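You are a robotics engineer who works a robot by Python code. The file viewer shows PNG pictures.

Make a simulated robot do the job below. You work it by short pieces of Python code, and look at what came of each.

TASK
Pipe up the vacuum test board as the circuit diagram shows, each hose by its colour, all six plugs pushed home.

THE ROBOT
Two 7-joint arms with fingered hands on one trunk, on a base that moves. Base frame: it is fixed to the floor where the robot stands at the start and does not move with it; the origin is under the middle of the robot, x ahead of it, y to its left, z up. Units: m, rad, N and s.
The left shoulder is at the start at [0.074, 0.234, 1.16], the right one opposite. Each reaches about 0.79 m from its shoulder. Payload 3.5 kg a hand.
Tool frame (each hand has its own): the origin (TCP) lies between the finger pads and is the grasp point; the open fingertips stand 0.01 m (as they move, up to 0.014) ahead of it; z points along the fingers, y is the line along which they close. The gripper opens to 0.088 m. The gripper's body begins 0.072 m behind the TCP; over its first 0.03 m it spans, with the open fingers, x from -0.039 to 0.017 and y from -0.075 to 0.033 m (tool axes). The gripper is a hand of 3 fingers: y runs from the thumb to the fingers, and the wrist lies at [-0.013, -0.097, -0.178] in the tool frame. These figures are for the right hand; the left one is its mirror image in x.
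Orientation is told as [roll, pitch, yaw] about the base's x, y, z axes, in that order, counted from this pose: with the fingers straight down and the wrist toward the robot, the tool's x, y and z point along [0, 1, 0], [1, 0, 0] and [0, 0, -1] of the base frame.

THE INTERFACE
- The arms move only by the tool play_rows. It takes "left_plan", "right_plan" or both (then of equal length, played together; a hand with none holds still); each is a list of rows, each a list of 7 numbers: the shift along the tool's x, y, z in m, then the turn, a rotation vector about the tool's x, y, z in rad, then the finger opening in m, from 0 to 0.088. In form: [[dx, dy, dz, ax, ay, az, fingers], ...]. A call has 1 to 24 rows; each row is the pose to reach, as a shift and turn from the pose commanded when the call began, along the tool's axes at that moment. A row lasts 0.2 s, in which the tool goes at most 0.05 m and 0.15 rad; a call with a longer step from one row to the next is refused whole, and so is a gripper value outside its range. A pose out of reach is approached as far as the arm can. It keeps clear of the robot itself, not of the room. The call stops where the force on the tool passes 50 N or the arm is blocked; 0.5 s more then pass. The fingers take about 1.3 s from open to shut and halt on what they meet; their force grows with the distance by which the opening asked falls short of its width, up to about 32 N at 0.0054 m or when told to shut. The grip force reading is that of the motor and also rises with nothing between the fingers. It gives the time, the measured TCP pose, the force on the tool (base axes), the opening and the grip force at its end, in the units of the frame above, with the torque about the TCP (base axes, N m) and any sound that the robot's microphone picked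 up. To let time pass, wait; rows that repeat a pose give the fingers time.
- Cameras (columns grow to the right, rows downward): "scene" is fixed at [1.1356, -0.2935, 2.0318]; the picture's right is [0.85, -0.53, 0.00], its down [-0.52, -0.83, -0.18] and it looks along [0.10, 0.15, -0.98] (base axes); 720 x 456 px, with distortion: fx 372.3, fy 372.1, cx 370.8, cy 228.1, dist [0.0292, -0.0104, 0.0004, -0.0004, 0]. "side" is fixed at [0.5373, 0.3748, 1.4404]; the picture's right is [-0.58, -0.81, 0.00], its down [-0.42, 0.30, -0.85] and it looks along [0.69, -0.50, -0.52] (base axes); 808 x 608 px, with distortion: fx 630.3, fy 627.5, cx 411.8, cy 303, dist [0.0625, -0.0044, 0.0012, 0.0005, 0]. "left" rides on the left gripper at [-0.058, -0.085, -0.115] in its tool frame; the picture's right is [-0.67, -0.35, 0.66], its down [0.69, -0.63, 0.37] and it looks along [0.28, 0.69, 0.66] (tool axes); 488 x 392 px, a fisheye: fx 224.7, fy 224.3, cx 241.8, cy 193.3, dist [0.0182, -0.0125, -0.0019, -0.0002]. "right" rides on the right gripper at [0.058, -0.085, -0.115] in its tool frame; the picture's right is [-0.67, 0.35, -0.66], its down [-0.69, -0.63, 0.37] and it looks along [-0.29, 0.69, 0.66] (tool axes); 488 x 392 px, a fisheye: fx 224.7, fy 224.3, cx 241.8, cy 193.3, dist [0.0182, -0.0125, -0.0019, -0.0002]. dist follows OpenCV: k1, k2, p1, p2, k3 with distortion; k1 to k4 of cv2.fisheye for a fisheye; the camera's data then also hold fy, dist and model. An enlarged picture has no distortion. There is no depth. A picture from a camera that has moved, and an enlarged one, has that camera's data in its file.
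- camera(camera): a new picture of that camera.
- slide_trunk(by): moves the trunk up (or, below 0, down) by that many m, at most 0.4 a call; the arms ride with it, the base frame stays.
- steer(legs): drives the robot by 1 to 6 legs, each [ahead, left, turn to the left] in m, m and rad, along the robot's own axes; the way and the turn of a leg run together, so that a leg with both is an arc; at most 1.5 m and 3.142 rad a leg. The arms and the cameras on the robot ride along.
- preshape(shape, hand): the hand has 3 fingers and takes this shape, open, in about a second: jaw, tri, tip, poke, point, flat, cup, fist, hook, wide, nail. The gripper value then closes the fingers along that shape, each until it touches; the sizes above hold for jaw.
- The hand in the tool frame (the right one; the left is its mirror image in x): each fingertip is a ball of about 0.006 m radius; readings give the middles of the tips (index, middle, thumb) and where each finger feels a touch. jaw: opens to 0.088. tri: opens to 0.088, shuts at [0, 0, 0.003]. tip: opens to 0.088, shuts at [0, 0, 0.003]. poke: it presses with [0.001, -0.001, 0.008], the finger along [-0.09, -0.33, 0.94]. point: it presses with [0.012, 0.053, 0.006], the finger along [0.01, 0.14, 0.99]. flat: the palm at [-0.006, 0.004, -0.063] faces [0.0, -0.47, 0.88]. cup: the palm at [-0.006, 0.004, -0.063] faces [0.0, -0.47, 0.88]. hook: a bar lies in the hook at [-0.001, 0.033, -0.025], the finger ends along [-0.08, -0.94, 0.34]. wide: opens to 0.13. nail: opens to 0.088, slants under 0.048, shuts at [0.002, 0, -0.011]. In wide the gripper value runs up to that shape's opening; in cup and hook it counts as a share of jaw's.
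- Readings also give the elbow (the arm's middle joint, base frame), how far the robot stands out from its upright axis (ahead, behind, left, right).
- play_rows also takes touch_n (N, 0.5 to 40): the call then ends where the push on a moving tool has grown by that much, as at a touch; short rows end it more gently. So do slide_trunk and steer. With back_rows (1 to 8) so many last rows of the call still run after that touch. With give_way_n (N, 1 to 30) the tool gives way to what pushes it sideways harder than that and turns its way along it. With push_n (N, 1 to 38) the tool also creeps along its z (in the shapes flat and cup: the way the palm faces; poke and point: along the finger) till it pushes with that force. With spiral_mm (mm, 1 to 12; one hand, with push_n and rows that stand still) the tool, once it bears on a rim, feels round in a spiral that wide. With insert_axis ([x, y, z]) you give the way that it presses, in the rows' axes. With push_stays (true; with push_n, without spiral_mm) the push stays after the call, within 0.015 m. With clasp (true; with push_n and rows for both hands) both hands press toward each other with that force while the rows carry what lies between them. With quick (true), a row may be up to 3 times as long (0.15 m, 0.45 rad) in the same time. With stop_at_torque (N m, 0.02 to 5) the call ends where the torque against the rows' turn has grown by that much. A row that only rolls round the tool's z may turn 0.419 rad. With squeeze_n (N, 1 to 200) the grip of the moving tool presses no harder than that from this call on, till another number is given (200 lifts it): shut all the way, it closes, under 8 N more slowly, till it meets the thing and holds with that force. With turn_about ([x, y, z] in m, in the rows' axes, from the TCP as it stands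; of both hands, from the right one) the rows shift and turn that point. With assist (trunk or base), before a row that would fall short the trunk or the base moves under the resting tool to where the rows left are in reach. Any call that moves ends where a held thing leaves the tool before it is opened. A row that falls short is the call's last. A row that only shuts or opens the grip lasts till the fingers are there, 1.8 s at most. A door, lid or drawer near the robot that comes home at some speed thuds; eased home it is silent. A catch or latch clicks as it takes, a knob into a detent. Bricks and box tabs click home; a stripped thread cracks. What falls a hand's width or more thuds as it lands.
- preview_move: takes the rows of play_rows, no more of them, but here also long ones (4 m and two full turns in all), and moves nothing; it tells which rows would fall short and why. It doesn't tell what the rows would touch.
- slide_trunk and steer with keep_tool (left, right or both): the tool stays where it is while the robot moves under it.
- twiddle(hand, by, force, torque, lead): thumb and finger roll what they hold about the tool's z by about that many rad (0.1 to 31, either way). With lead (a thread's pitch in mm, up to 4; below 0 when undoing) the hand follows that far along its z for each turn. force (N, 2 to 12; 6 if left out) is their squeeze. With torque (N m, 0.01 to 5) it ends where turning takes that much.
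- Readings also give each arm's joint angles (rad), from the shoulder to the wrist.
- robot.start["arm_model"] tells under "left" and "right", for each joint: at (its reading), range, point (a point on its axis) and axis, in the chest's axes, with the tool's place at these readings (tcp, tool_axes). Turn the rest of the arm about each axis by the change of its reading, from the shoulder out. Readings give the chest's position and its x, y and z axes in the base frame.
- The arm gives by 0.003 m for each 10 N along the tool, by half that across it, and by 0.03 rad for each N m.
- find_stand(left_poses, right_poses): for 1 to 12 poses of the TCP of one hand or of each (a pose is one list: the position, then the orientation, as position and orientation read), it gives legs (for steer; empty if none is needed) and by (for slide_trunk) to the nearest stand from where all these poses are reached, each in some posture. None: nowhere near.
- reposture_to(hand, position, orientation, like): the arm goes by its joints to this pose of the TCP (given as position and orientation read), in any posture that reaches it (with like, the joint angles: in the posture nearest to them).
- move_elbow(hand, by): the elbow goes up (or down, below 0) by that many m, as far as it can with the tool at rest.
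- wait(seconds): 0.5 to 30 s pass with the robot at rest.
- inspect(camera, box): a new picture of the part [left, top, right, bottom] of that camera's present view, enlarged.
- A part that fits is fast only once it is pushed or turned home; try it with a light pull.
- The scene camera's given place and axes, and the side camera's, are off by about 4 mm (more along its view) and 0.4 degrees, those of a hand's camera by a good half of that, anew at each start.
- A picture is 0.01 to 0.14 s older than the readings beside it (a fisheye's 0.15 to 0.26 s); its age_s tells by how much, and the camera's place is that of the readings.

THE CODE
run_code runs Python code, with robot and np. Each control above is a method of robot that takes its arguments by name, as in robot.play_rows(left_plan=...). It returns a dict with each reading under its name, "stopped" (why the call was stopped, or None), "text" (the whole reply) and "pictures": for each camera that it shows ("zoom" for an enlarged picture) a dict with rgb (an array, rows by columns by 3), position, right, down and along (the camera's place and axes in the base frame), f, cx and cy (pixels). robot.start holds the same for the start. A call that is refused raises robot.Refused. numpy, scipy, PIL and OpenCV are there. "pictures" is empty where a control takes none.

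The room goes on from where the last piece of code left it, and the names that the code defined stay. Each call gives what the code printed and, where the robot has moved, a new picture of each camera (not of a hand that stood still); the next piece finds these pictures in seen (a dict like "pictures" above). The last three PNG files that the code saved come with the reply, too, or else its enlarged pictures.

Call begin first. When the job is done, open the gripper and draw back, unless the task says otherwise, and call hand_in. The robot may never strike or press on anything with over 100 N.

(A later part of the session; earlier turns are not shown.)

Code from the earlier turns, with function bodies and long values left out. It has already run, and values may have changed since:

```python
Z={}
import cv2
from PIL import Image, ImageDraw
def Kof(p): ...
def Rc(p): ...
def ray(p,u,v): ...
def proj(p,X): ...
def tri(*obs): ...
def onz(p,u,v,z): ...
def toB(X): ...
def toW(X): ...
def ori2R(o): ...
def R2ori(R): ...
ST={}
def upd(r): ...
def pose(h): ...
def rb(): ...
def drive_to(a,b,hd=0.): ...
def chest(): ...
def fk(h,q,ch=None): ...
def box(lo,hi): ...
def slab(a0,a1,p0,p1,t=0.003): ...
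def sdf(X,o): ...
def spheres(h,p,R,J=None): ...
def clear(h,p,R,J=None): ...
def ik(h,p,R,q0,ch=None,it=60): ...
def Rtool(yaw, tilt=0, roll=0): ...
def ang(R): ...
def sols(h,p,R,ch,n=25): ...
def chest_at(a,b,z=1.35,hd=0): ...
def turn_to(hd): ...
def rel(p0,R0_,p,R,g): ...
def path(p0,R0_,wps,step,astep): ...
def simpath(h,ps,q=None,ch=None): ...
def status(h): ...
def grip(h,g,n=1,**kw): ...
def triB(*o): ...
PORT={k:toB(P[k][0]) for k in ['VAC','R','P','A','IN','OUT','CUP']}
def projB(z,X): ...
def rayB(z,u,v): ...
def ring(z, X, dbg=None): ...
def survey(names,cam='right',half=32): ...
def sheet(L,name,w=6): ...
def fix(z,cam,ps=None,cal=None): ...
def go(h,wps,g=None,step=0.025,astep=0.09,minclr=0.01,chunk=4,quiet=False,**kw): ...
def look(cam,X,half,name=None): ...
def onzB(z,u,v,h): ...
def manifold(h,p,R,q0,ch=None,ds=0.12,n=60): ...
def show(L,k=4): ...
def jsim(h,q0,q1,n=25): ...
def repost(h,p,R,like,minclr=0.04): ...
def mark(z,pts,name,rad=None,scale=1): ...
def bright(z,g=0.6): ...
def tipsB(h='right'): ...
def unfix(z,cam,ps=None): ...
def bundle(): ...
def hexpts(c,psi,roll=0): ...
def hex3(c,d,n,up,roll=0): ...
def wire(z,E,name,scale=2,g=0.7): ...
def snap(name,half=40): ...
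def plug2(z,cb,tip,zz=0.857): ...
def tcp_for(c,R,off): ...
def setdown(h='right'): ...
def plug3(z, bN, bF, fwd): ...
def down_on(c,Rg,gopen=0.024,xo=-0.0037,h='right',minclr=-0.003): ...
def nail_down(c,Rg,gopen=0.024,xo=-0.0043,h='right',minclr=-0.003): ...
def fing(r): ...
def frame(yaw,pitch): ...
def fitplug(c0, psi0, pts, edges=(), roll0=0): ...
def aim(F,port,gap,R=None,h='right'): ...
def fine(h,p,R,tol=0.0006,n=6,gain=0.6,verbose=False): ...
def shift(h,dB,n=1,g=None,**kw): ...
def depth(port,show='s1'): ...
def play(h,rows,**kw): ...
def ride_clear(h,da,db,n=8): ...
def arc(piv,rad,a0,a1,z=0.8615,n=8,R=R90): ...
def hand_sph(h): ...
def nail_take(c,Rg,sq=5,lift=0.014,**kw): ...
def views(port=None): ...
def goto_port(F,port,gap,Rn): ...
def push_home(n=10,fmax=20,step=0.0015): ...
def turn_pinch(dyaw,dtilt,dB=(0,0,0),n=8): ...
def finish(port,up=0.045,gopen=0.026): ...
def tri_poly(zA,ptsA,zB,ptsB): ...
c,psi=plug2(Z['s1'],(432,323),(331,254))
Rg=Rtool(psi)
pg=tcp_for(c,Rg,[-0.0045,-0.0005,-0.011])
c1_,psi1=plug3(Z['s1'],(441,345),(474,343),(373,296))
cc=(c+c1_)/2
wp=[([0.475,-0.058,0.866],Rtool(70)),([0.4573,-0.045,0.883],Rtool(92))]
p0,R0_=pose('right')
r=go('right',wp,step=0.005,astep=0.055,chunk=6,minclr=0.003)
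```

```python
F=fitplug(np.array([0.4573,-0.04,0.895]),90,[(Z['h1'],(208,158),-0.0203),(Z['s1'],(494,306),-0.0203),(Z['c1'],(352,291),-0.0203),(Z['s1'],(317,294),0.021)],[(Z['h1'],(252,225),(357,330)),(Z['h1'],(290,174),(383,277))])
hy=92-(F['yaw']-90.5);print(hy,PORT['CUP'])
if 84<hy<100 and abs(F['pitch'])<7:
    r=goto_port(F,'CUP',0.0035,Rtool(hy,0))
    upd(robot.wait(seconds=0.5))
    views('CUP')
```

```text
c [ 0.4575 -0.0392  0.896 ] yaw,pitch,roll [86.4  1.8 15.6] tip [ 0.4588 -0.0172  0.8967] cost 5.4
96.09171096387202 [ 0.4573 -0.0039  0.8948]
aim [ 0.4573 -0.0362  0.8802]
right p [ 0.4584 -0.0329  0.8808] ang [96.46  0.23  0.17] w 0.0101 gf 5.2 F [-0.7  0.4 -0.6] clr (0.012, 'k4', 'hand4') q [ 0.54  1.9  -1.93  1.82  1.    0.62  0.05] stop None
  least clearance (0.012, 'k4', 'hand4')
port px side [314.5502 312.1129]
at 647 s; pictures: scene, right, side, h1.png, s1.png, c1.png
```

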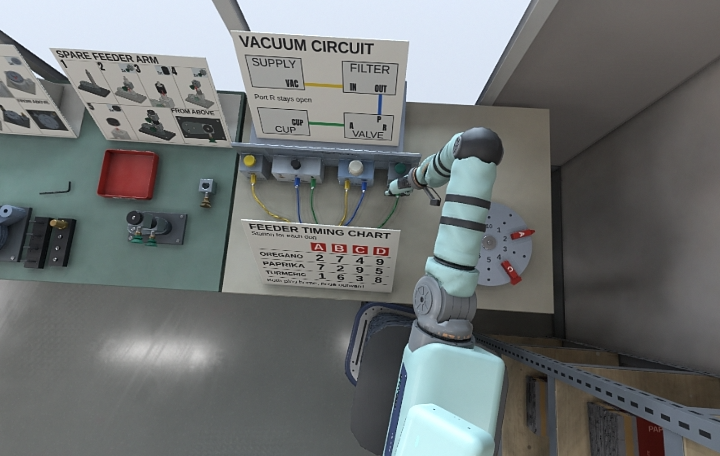

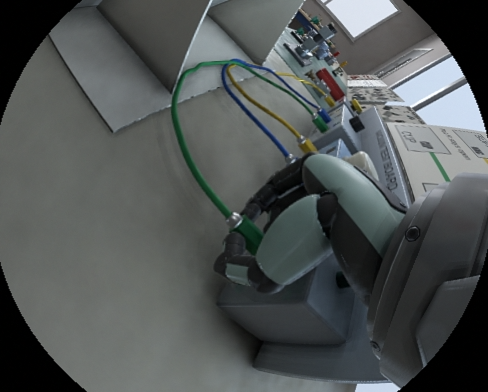

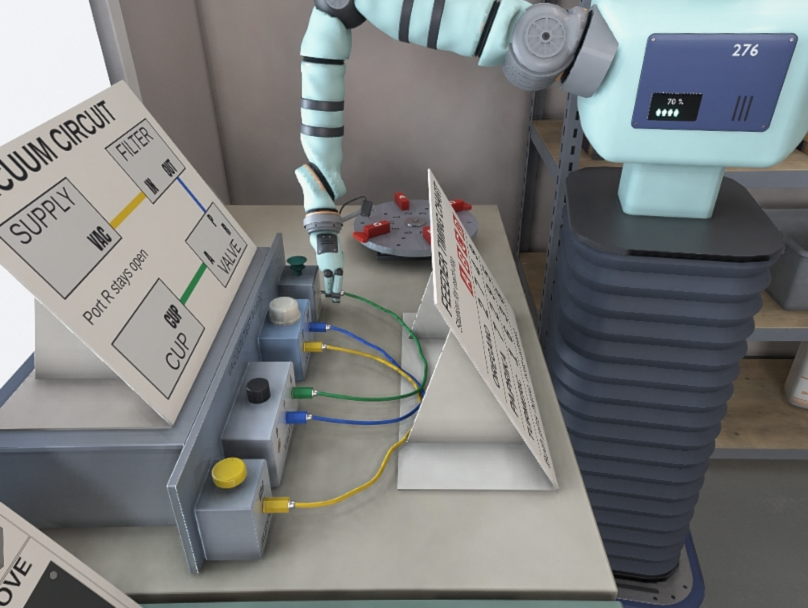

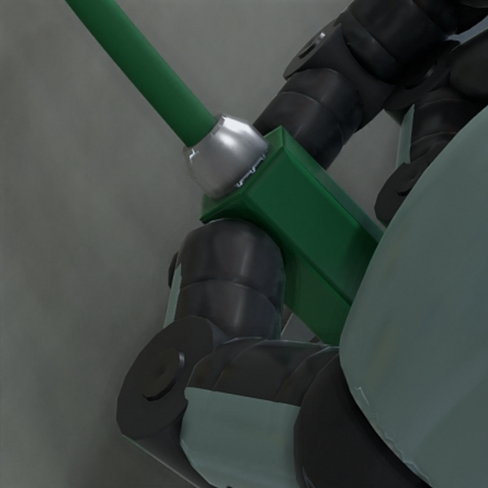

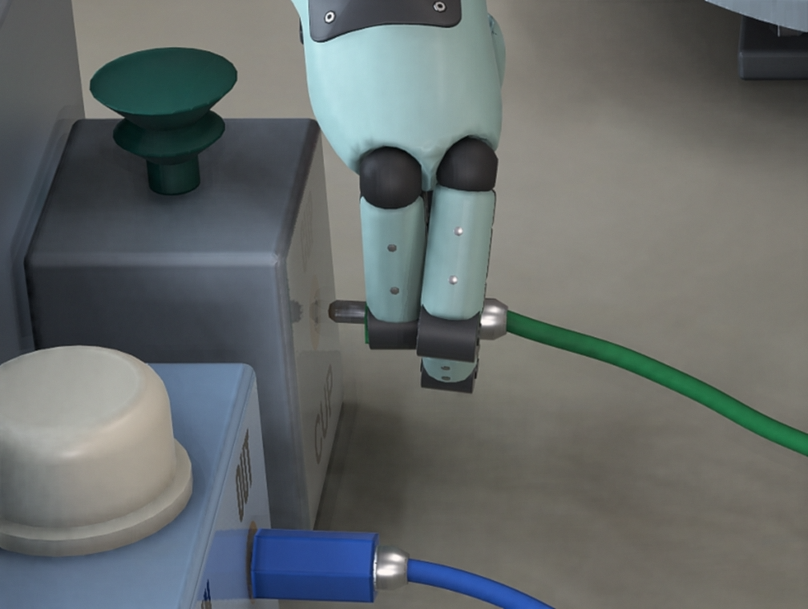

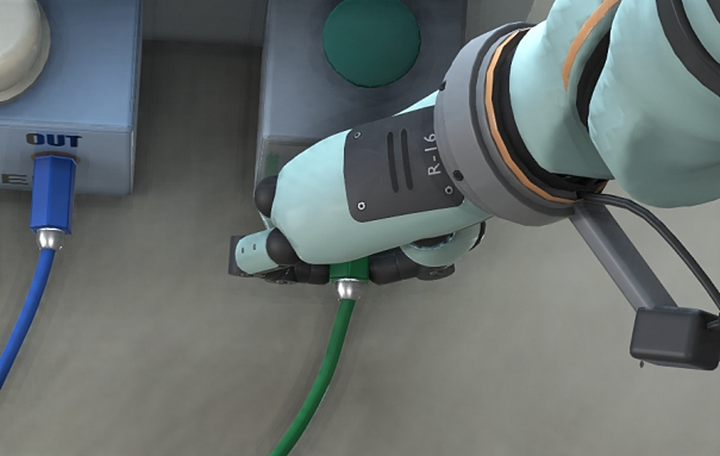

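```python
F=fitplug(np.array([0.4573,-0.03,0.895]),90,[(Z['h1'],(205,132),-0.0203),(Z['s1'],(507,320),-0.0203),(Z['c1'],(346,299),-0.0203),(Z['s1'],(329,311),0.021)],[(Z['h1'],(246,197),(351,303)),(Z['h1'],(284,147),(378,244))])
e=PORT['CUP']-F['tip'];print(e)
if abs(e[0])<0.0015 and abs(e[2])<0.0012:
    r=play('right',[[0,0,0,0,0,0,0.0]]*3,squeeze_n=8)
    r=shift('right',[e[0]*0.6,0.0,e[2]*0.5],1)
    r=shift('right',[0,0.012,0],12,touch_n=3.5)
    upd(robot.wait(seconds=0.5));status('right')
    views('CUP');depth('CUP','s0')
```

```text
c [ 0.4561 -0.0284  0.8948] yaw,pitch,roll [91.2  2.9 21.1] tip [ 0.4556 -0.0065  0.8959] cost 5.8
[ 0.0017  0.0026 -0.0011]
at 647 s; pictures: none, as the robot has not moved
```

```python
for k in('c1','s1','h1'):
    print(k,projB(Z[k],PORT['CUP']+[0,-0.0448,0]),projB(Z[k],PORT['CUP']+[0.001,-0.0448,0]),projB(Z[k],PORT['CUP']+[0,-0.0448,0.001]))
print('OUT cone',projB(Z['c1'],PORT['OUT']+[0,-0.0336,0]),projB(Z['s1'],PORT['OUT']+[0,-0.0336,0]))
im=Image.open('c1.png').crop((20,120,420,340)).resize((1200,660),Image.LANCZOS);im.save('c2.png')
```

```text
c1 [348.4385 296.8266] [351.2319 296.9945] [348.6282 296.105 ]
s1 [502.9924 312.1665] [503.3666 310.0487] [502.7661 308.5336]
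h1 [202.5902 133.5519] [198.7796 138.7449] [207.6924 131.082 ]
OUT cone [ 49.5062 248.4401] [407.1554 562.1371]
at 647 s; pictures: c2.png
```

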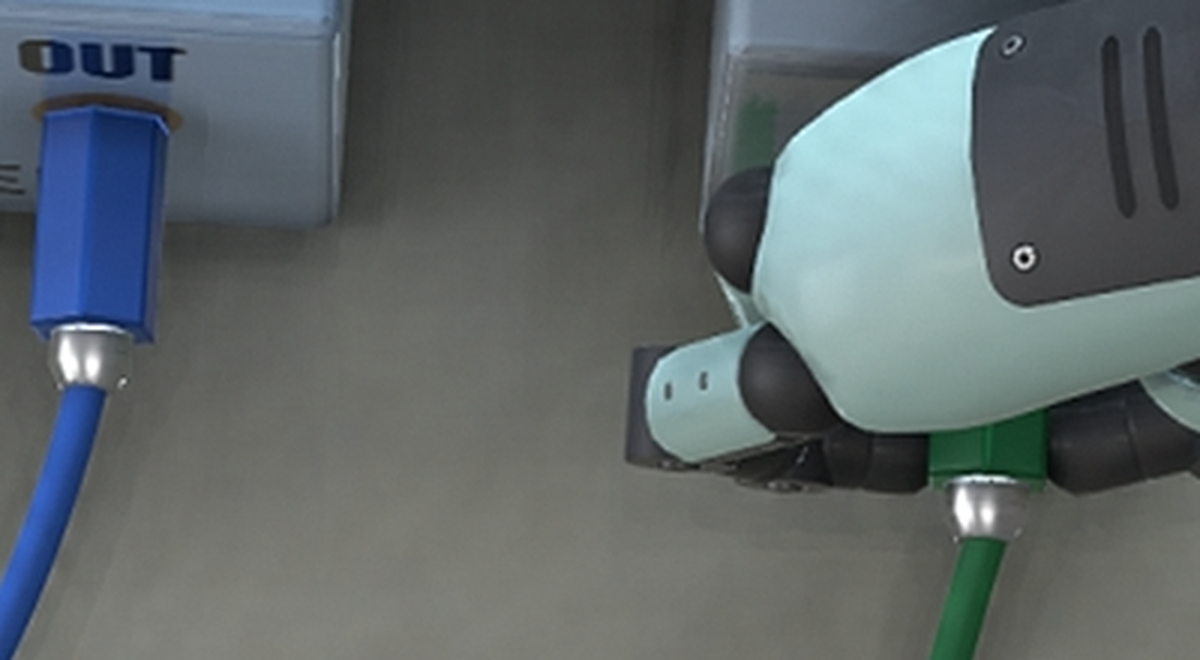

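```python
r=play('right',[[0,0,0,0,0,0,0.0]]*3,squeeze_n=8)
r=shift('right',[0.0005,0.012,0],12,touch_n=3.5)
upd(robot.wait(seconds=0.5));status('right')
views('CUP');depth('CUP','s0')
```

```text
right p [ 0.4587 -0.0329  0.8811] ang [96.34  0.23  0.17] w 0.0084 gf 7.8 F [0.4 0.3 0.1] clr (0.013, 'k4', 'hand4') q [ 0.54  1.9  -1.93  1.82  1.    0.62  0.05] stop None
   tips [[0.003, 0.0095, -0.0093], [-0.007, -0.0027, -0.0484], [0.0022, -0.0129, -0.0115]] touch [[0.0027, 0.0062, -0.0111], None, [0.0021, -0.0074, -0.0116]] []
right p [ 0.457  -0.0297  0.8808] ang [96.34  0.11  0.17] w 0.0084 gf 7.7 F [ 1.1 -1.8 -1.1] clr (0.009, 'k4', 'hand4') q [ 0.54  1.89 -1.92  1.8   0.98  0.62  0.08] stop stopped in row 9 (right hand): the force on the tool changed by as much as was asked; the commanded pose now lies on the row's line, as far along as the tool got
   tips [[0.0029, 0.0092, -0.0113], [-0.007, -0.0027, -0.0484], [0.0029, -0.0138, -0.012]] touch [[0.0026, 0.0049, -0.0111], None, [0.0015, -0.0088, -0.0107]] ["stopped in row 9 (right hand): the force on the tool changed by as much as was asked; the commanded pose now lies on the row's line, as far along as the tool got"]
right p [ 0.4574 -0.0297  0.881 ] ang [96.34  0.23  0.17] w 0.0084 gf 8.2 F [ 0.3 -2.5  0. ] clr (0.009, 'k4', 'hand4') q [ 0.54  1.89 -1.92  1.8   0.98  0.63  0.08] stop None
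port px side [329.0913 304.7879]
port px [316.9184 304.8656] home cone-back px [481.6326 304.9126] hex back [447.3203 304.9028]
at 651 s; pictures: scene, right, side, s1.png, c1.png, s0.png
```

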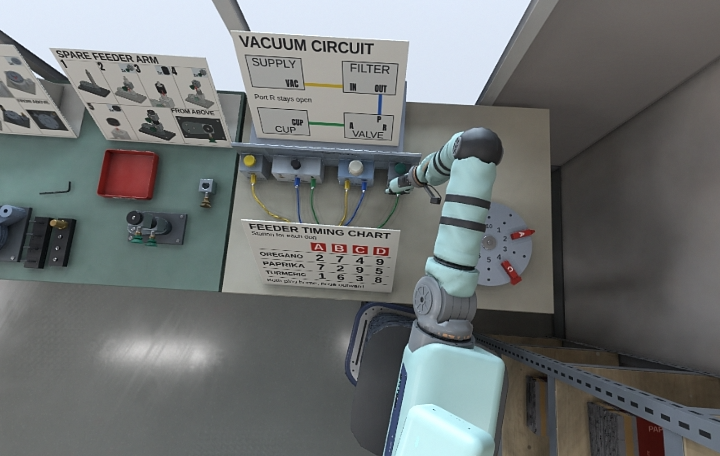

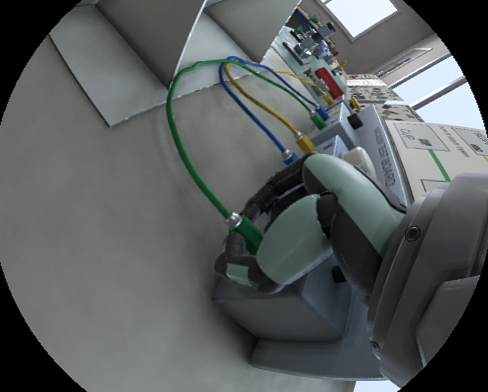

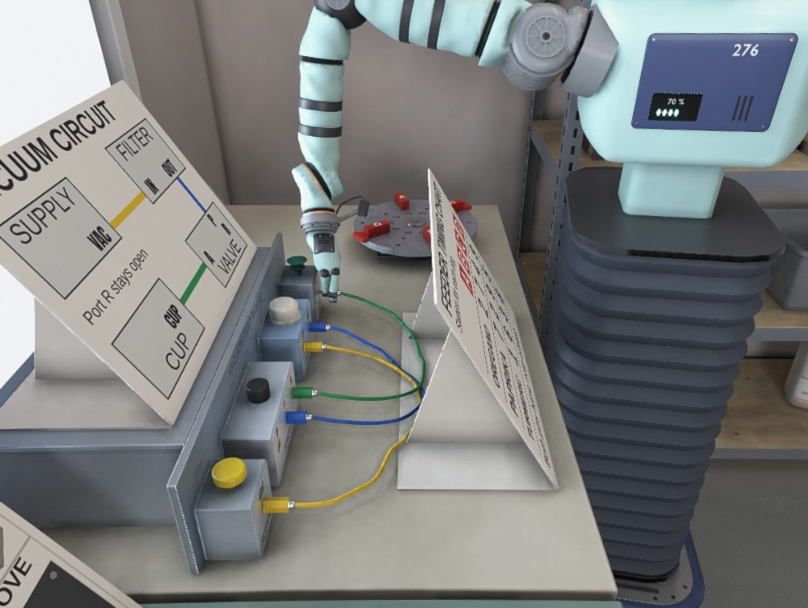

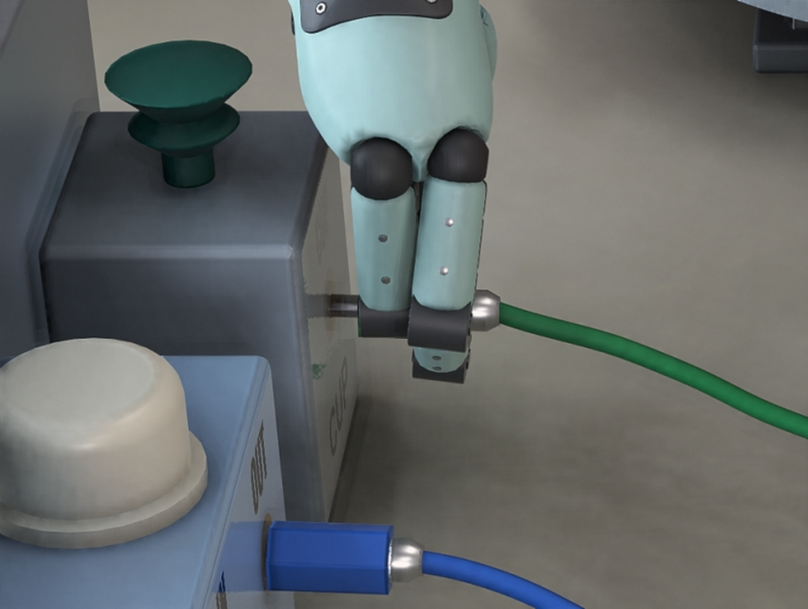

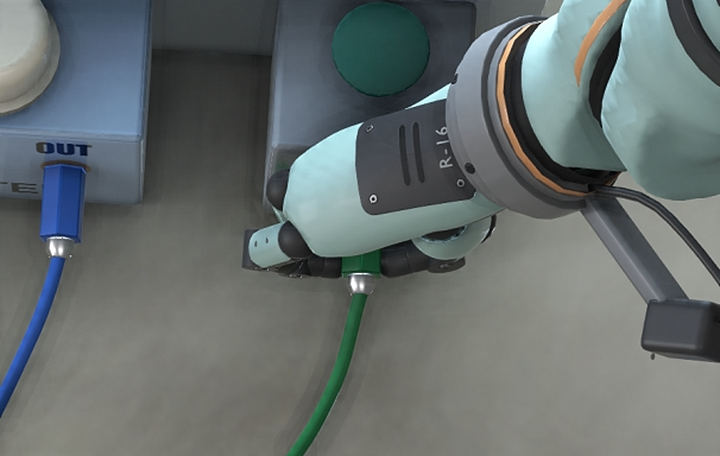

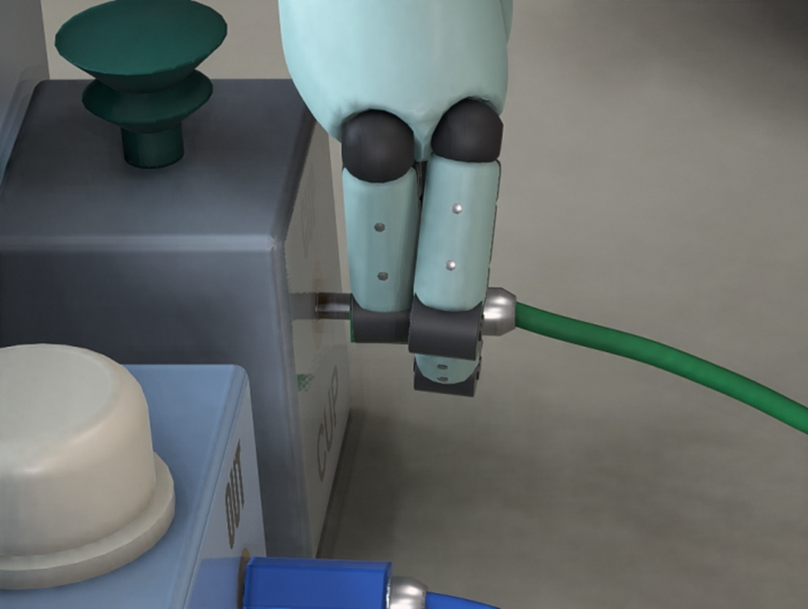

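```python
r=shift('right',[0,0.0015,0.0004],2)
r=play('right',[[0,0,0,0,0,0,0.0]]*3,squeeze_n=18)
r=turn_pinch(0,-5,dB=(0,0.0008,0.0004))
upd(robot.wait(seconds=0.5)); status('right')
if ST['right_gripper_width']>0.0066:
    r=push_home(n=10)
views('CUP');depth('CUP','s0')
```

```text
right p [ 0.4575 -0.0295  0.8813] ang [96.34  0.23  0.17] w 0.0084 gf 8.0 F [ 0.3 -2.5  0.3] clr (0.009, 'k4', 'hand4') q [ 0.54  1.89 -1.92  1.8   0.97  0.63  0.08] stop None
   tips [[0.0029, 0.0092, -0.0113], [-0.007, -0.0027, -0.0484], [0.0029, -0.0138, -0.012]] touch [[0.0027, 0.0048, -0.0108], None, [0.0024, -0.0091, -0.0111]] []
right p [ 0.4572 -0.029   0.8811] ang [96.34  0.23  0.17] w 0.0079 gf 18.2 F [ 0.6 -3.4 -0.1] clr (0.009, 'k4', 'hand4') q [ 0.54  1.89 -1.92  1.8   0.97  0.62  0.09] stop None
   tips [[0.0033, 0.0083, -0.0113], [-0.007, -0.0027, -0.0484], [0.003, -0.0119, -0.0124]] touch [[0.0038, 0.0069, -0.0116], None, [0.0032, -0.0076, -0.012]] []
right p [ 0.4577 -0.0264  0.8831] ang [96.23 -4.76  0.06] w 0.0078 gf 17.5 F [-0.6 -4.1 -1.1] clr (0.012, 'cup', 'hand9') q [ 0.53  1.91 -1.92  1.86  1.18  0.61 -0.16] stop None
   tips [[0.0033, 0.0083, -0.0113], [-0.007, -0.0027, -0.0484], [0.003, -0.0119, -0.0124]] touch [[0.0027, 0.0059, -0.0107], None, [0.0032, -0.0081, -0.011]] []
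right p [ 0.4577 -0.0264  0.8831] ang [96.23 -4.76  0.17] w 0.0078 gf 17.4 F [ 0.1 -3.  -2. ] clr (0.012, 'cup', 'hand9') q [ 0.53  1.91 -1.92  1.86  1.18  0.61 -0.16] stop None
0 [ 0.4585 -0.0269  0.8829] [ 0.7 -6.1 -2.5] T [ 0.07 -0.01 -0.03] w 0.0078 [[0.0033, 0.0061, -0.0115], None, [0.0028, -0.0079, -0.0105]] [] None
1 [ 0.4591 -0.0245  0.8832] [-0.4 -7.2 -1.2] T [ 0.05 -0.02 -0.02] w 0.0078 [[0.0031, 0.0057, -0.0114], None, [0.003, -0.0079, -0.011]] [] None
2 [ 0.4569 -0.0258  0.8817] [ -1.2 -10.3  -1.4] T [ 0.08 -0.01 -0.05] w 0.0078 [[0.0027, 0.0057, -0.011], None, [0.003, -0.008, -0.0116]] [] None
3 [ 0.4573 -0.0223  0.8815] [ -1.2 -10.5  -1.9] T [ 0.09  0.01 -0.02] w 0.0078 [[0.0028, 0.006, -0.0112], None, [0.0025, -0.0086, -0.011]] [] None
4 [ 0.4596 -0.0226  0.8824] [ -0.2 -10.1  -1.4] T [ 0.1  -0.02 -0.01] w 0.0078 [[0.0024, 0.0064, -0.0108], None, [0.0032, -0.0083, -0.011]] [] None
5 [ 0.4579 -0.0201  0.8823] [ 0.2 -9.4 -1.9] T [ 0.07  0.02 -0.02] w 0.0078 [[0.0021, 0.0063, -0.0118], None, [0.0021, -0.0078, -0.0107]] ['heard: snap'] None
port px side [364.7502 312.1129]
port px [316.9184 304.8656] home cone-back px [481.6326 304.9126] hex back [447.3203 304.9028]
at 658 s; pictures: scene, right, side, s1.png, c1.png, s0.png
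```

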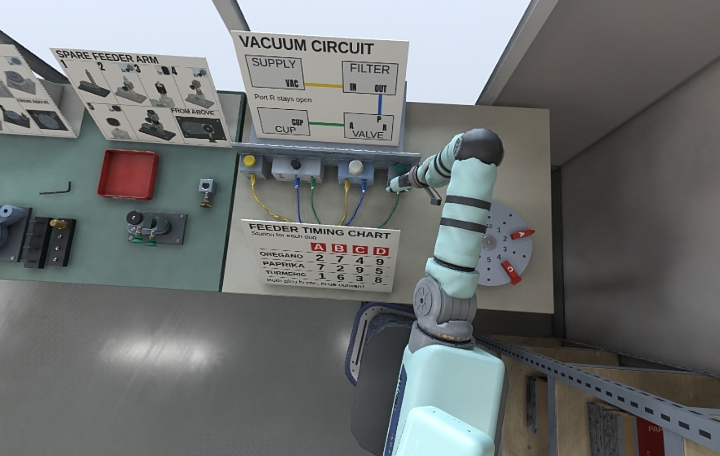

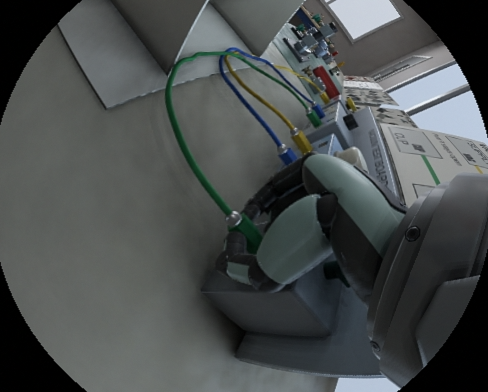

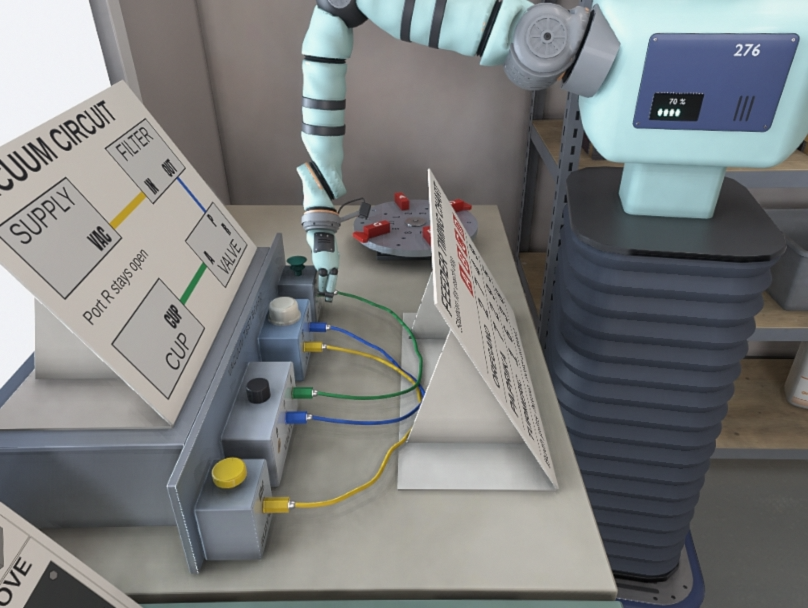

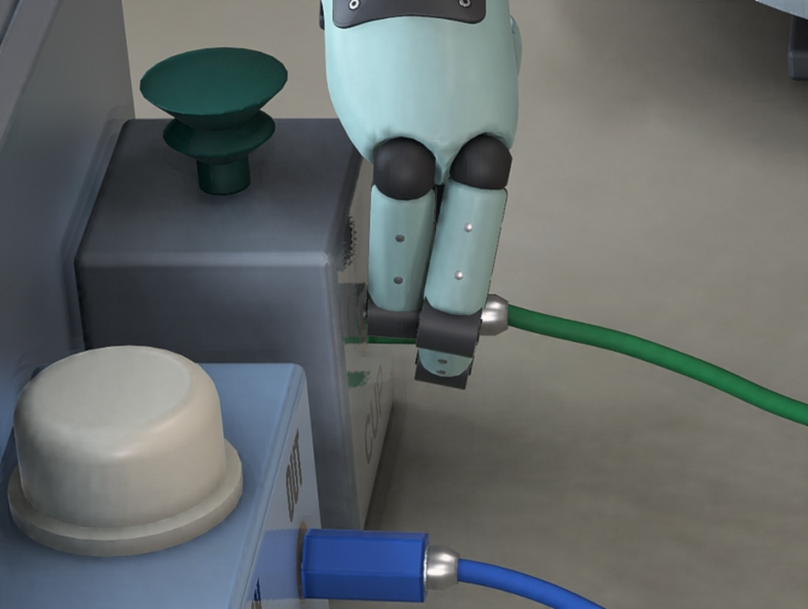

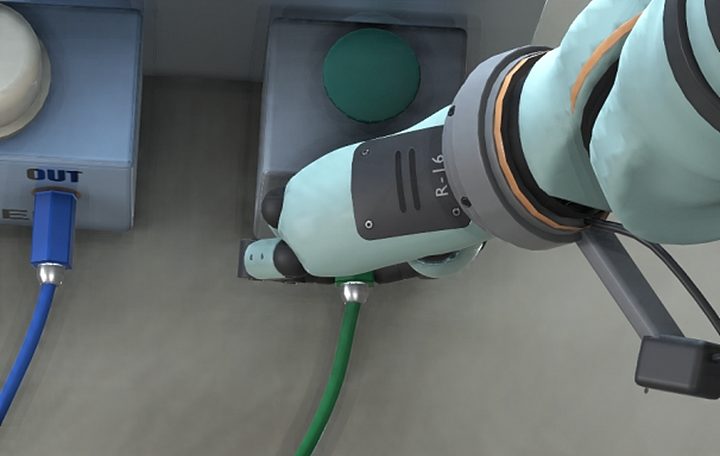

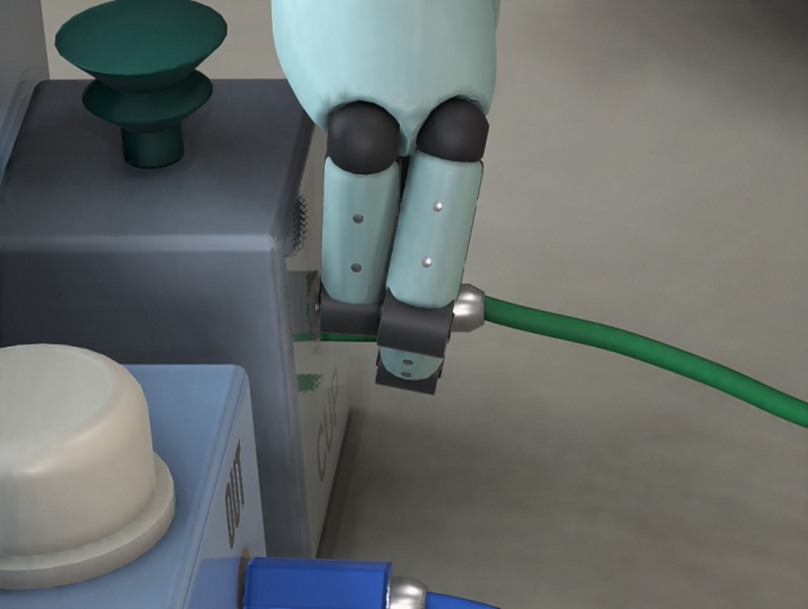

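```python
r=push_home(n=2,fmax=14)
depth('CUP','s2')
finish('CUP',gopen=0.026)
```

```text
0 [ 0.458  -0.0191  0.8838] [  0.4 -12.1  -2. ] T [0.12 0.02 0.  ] w 0.0078 [[0.0034, 0.0061, -0.0108], None, [0.0028, -0.0079, -0.0113]] [] None
1 [ 0.4579 -0.0185  0.8842] [ -1.4 -14.8  -2.8] T [ 0.15 -0.02  0.  ] w 0.0078 [[0.0031, 0.0061, -0.0116], None, [0.0028, -0.0074, -0.0112]] [] None
port px [316.9184 304.8656] home cone-back px [481.6326 304.9126] hex back [447.3203 304.9028]
[ 0.4585 -0.0207  0.8833] [-0.  -2.8  0.7] []
[ 0.4588 -0.0211  0.8833] [-0.3 -1.4  0.8] []
[ 0.458  -0.0221  0.8818] [-1.1  1.4  0.4] []
[ 0.458  -0.0228  0.8819] [ 1.1  4.9 -0.2] []
port px [316.9184 304.8656] home cone-back px [481.6326 304.9126] hex back [447.3203 304.9028]
[ 0.4576 -0.0216  0.8818] [ 1.8  1.9 -0.2] []
right p [ 0.4575 -0.0216  0.8821] ang [96.34 -4.64  0.17] w 0.0264 gf 0.1 F [ 0.8 -0.2 -0.4] clr (0.007, 'cup', 'hand9') q [ 0.52  1.91 -1.92  1.84  1.15  0.61 -0.13] stop None
   tips [[0.0009, 0.0189, -0.0116], [-0.0066, -0.0031, -0.0411], [0.0011, -0.0203, -0.011]] touch None []
right p [ 0.4573 -0.0318  0.8875] ang [96.34 -4.76  0.17] w 0.0264 gf 0.1 F [ 0.6 -0.8  0.4] clr (0.019, 'cup', 'hand9') q [ 0.52  1.93 -1.91  1.89  1.2   0.59 -0.18] stop None
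   tips [[0.0009, 0.0189, -0.0116], [-0.0066, -0.0035, -0.0395], [0.0016, -0.0189, -0.0107]] touch None []
right p [ 0.4563 -0.0471  0.9299] ang [89.98  0.17 -0.17] w 0.0264 gf 0.0 F [-0.3 -1.  -0.2] clr (0.045, 'k4', 'hand8') q [ 0.52  2.08 -1.86  2.02  1.13  0.52  0.05] stop None
  least clearance (0.045, 'k4', 'hand8')
port px [316.9184 304.8656] home cone-back px [481.6326 304.9126] hex back [447.3203 304.9028]
at 669 s; pictures: scene, right, side, s2.png, s0.png, s1.png
```

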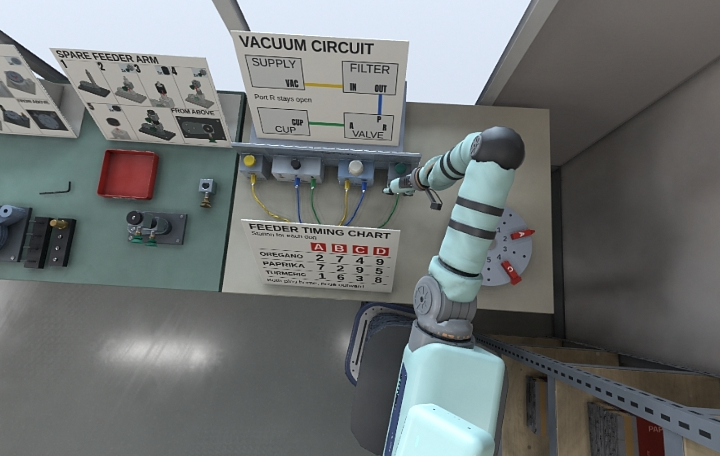

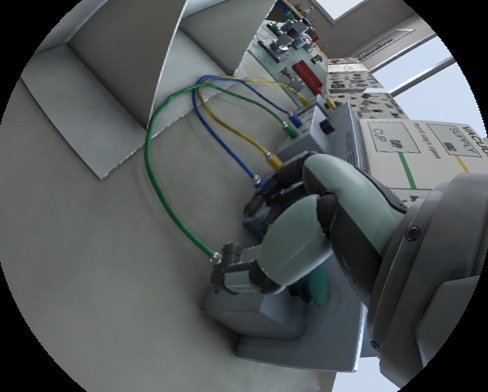

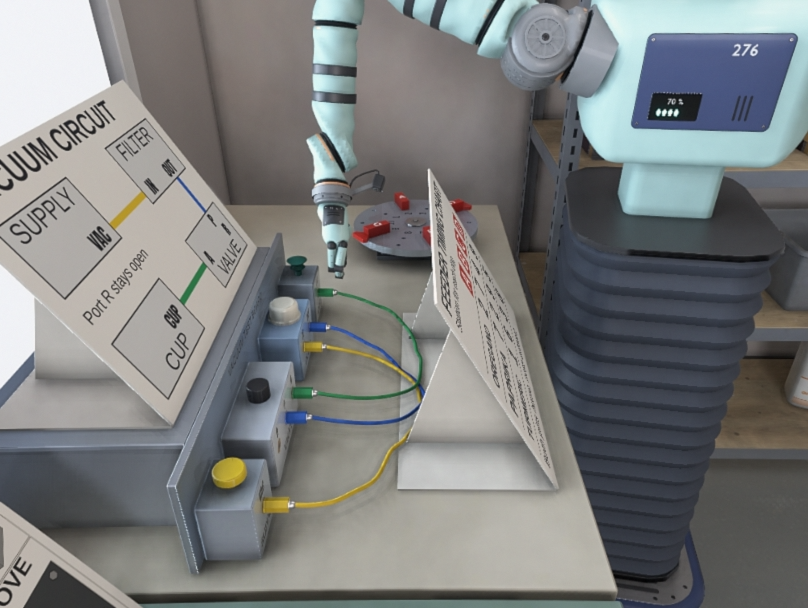

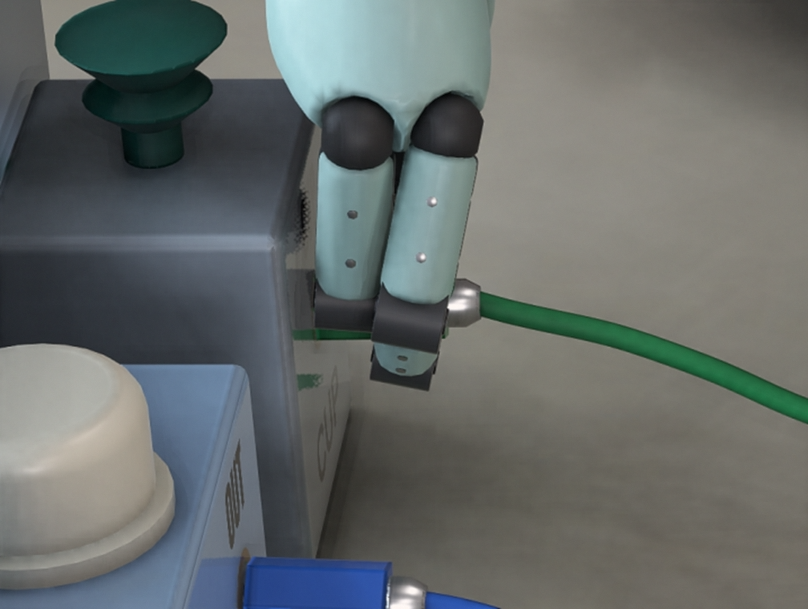

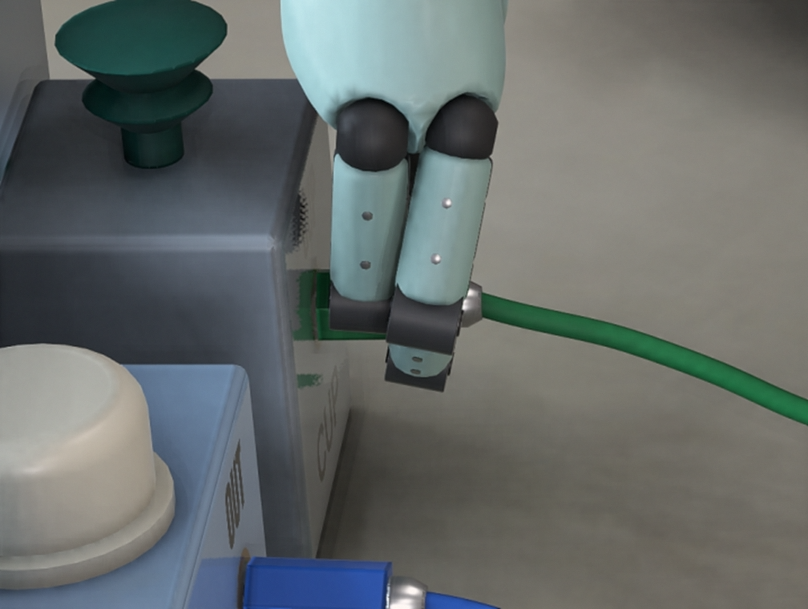

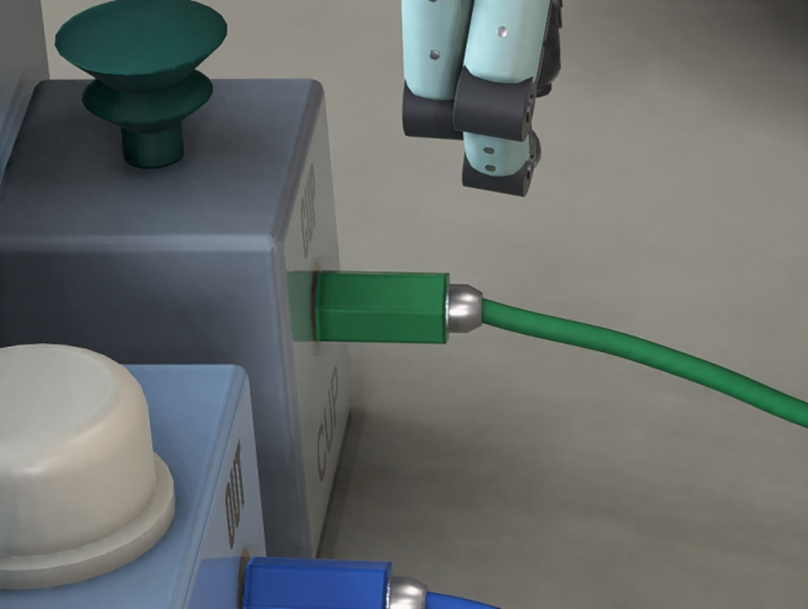

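```python
wp=[([0.52,-0.06,0.98],Rtool(110)),([0.64,-0.03,1.03],Rtool(135))]
p0,R0_=pose('right');w=simpath('right',path(p0,R0_,wp,0.02,0.06));print(w)
r=go('right',wp,step=0.02,chunk=5)
play('right',[[0,0,0,0,0,0,0.088]]*2)
upd(robot.wait(seconds=5))
ims=[]
for k in['VAC','P','A','IN','OUT','CUP']:
    z=look('side',PORT[k]+[0,-0.018,0],30)
    im=z['rgb'].copy()
    for d in(0,-0.0336):
        u,v=projB(z,PORT[k]+[0,d,0]);cv2.line(im,(int(round(u)),int(v)-110),(int(round(u)),int(v)-60),(255,0,0),1);cv2.line(im,(int(round(u)),int(v)+60),(int(round(u)),int(v)+110),(255,0,0),1)
    im=np.ascontiguousarray(im[170:450,150:650]);cv2.putText(im,k,(10,30),0,1,(255,255,255),2);ims.append(im)
Image.fromarray(np.vstack([np.hstack(ims[:3]),np.hstack(ims[3:])])).save('all.png')
zz=robot.inspect(camera='scene',box=[225,25,430,235])['pictures']['zoom'];Image.fromarray(zz['rgb']).save('c1.png')
s0=robot.start['pictures']['scene']['rgb'];s1=robot.camera(camera='scene')['pictures']['scene']['rgb']
Image.fromarray(np.vstack([s0,s1])).save('cmp.png')
```

```text
((0.05, 'k4', 'hand8'), 0, array([ 0.29,  2.25, -2.  ,  1.68, -0.05,  1.41, -0.23]))
right p [ 0.6414 -0.0333  1.0311] ang [135.08   0.17   0.06] w 0.0264 gf 0.0 F [-0.2 -0.8  0. ] clr (0.156, 'dogD', 'hand8') q [ 0.3   2.26 -2.02  1.68 -0.06  1.42 -0.24] stop None
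  least clearance (0.095, 'k4', 'hand8')
right p [ 0.6413 -0.0332  1.0309] ang [135.08   0.17   0.06] w 0.0826 gf 0.1 F [-0.5  0.  -0.2] clr (0.156, 'dogD', 'hand8') q [ 0.3   2.26 -2.02  1.68 -0.06  1.42 -0.24] stop None
   tips [[0.0001, 0.049, 0.001], [-0.0066, -0.0035, -0.0395], [0.0008, -0.0494, 0.001]] touch None []
at 683 s; pictures: scene, right, side, all.png, c1.png, cmp.png
```

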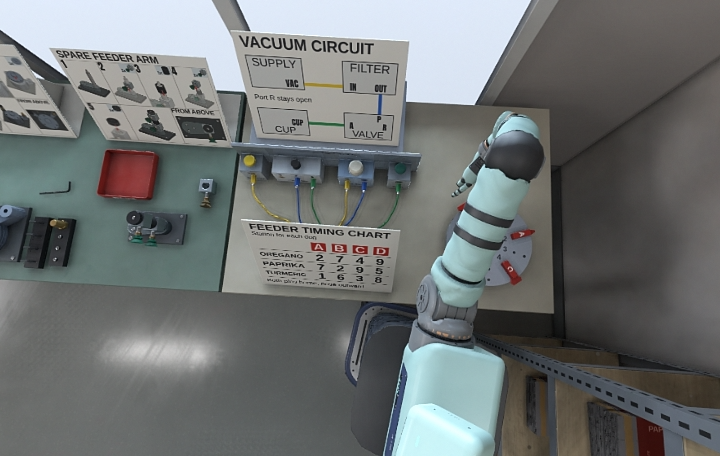

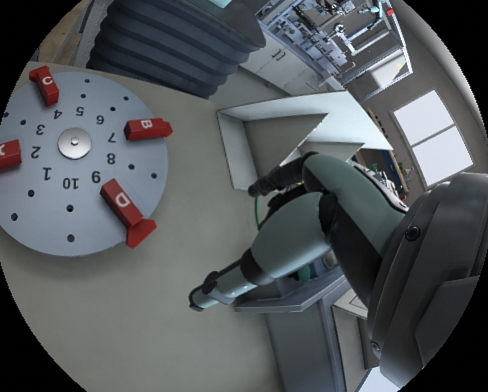

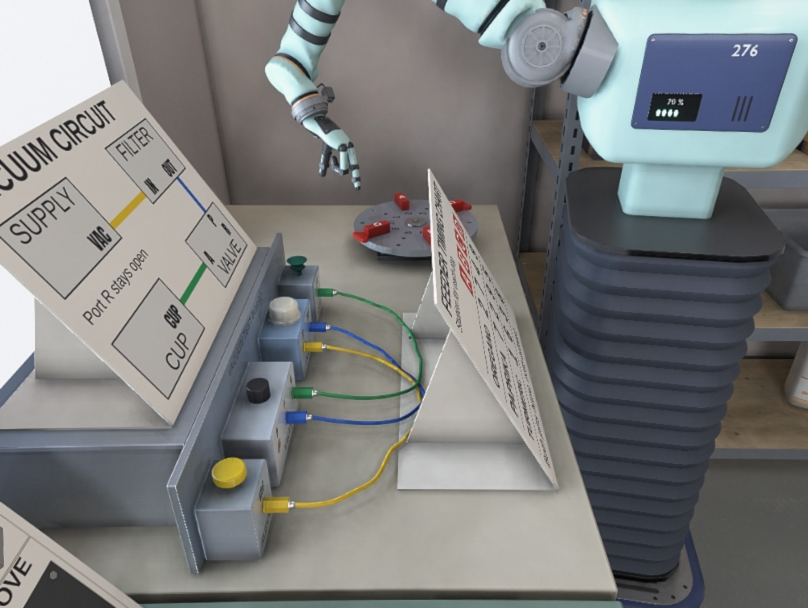

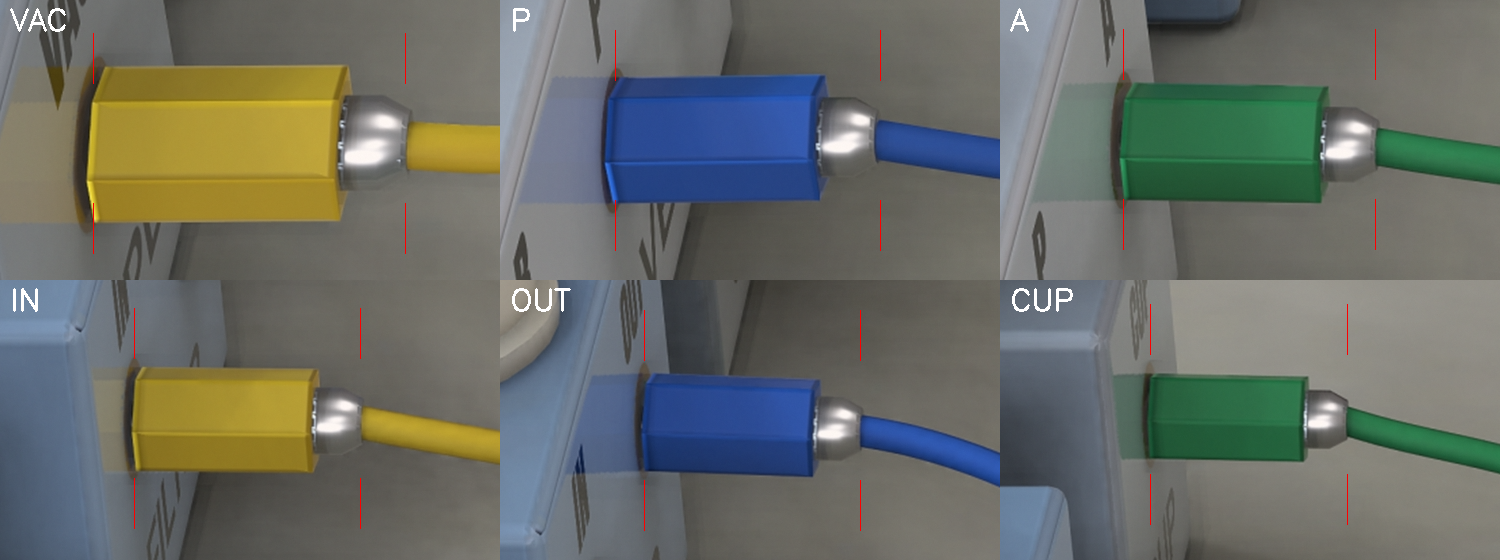

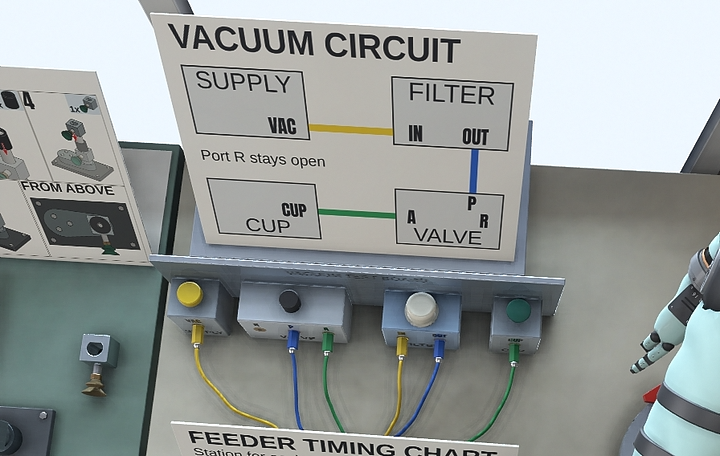

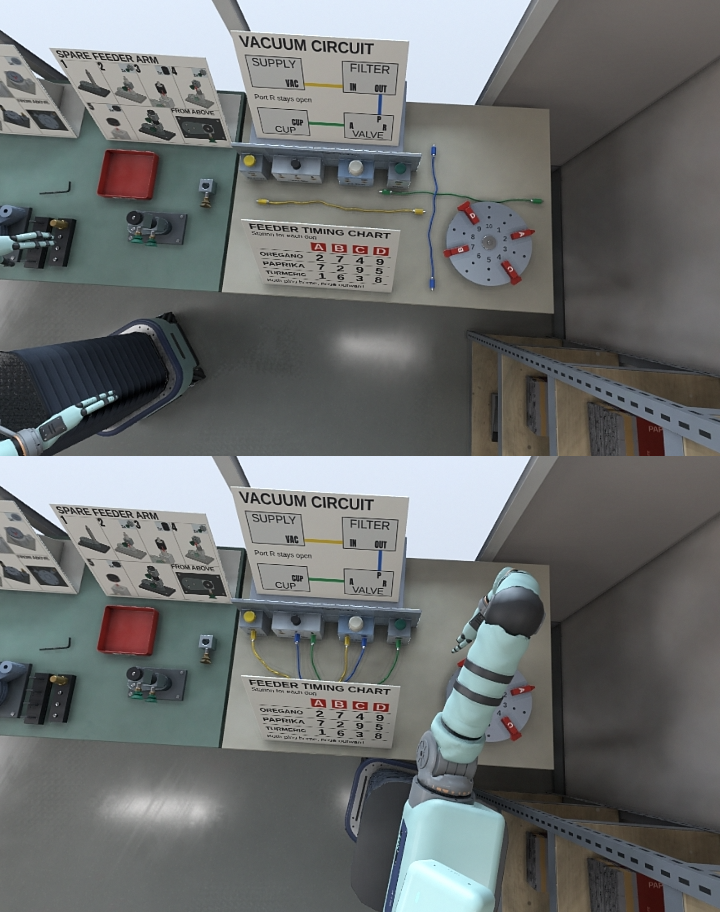

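Request:
hand_in()

```text
Handed in.
```

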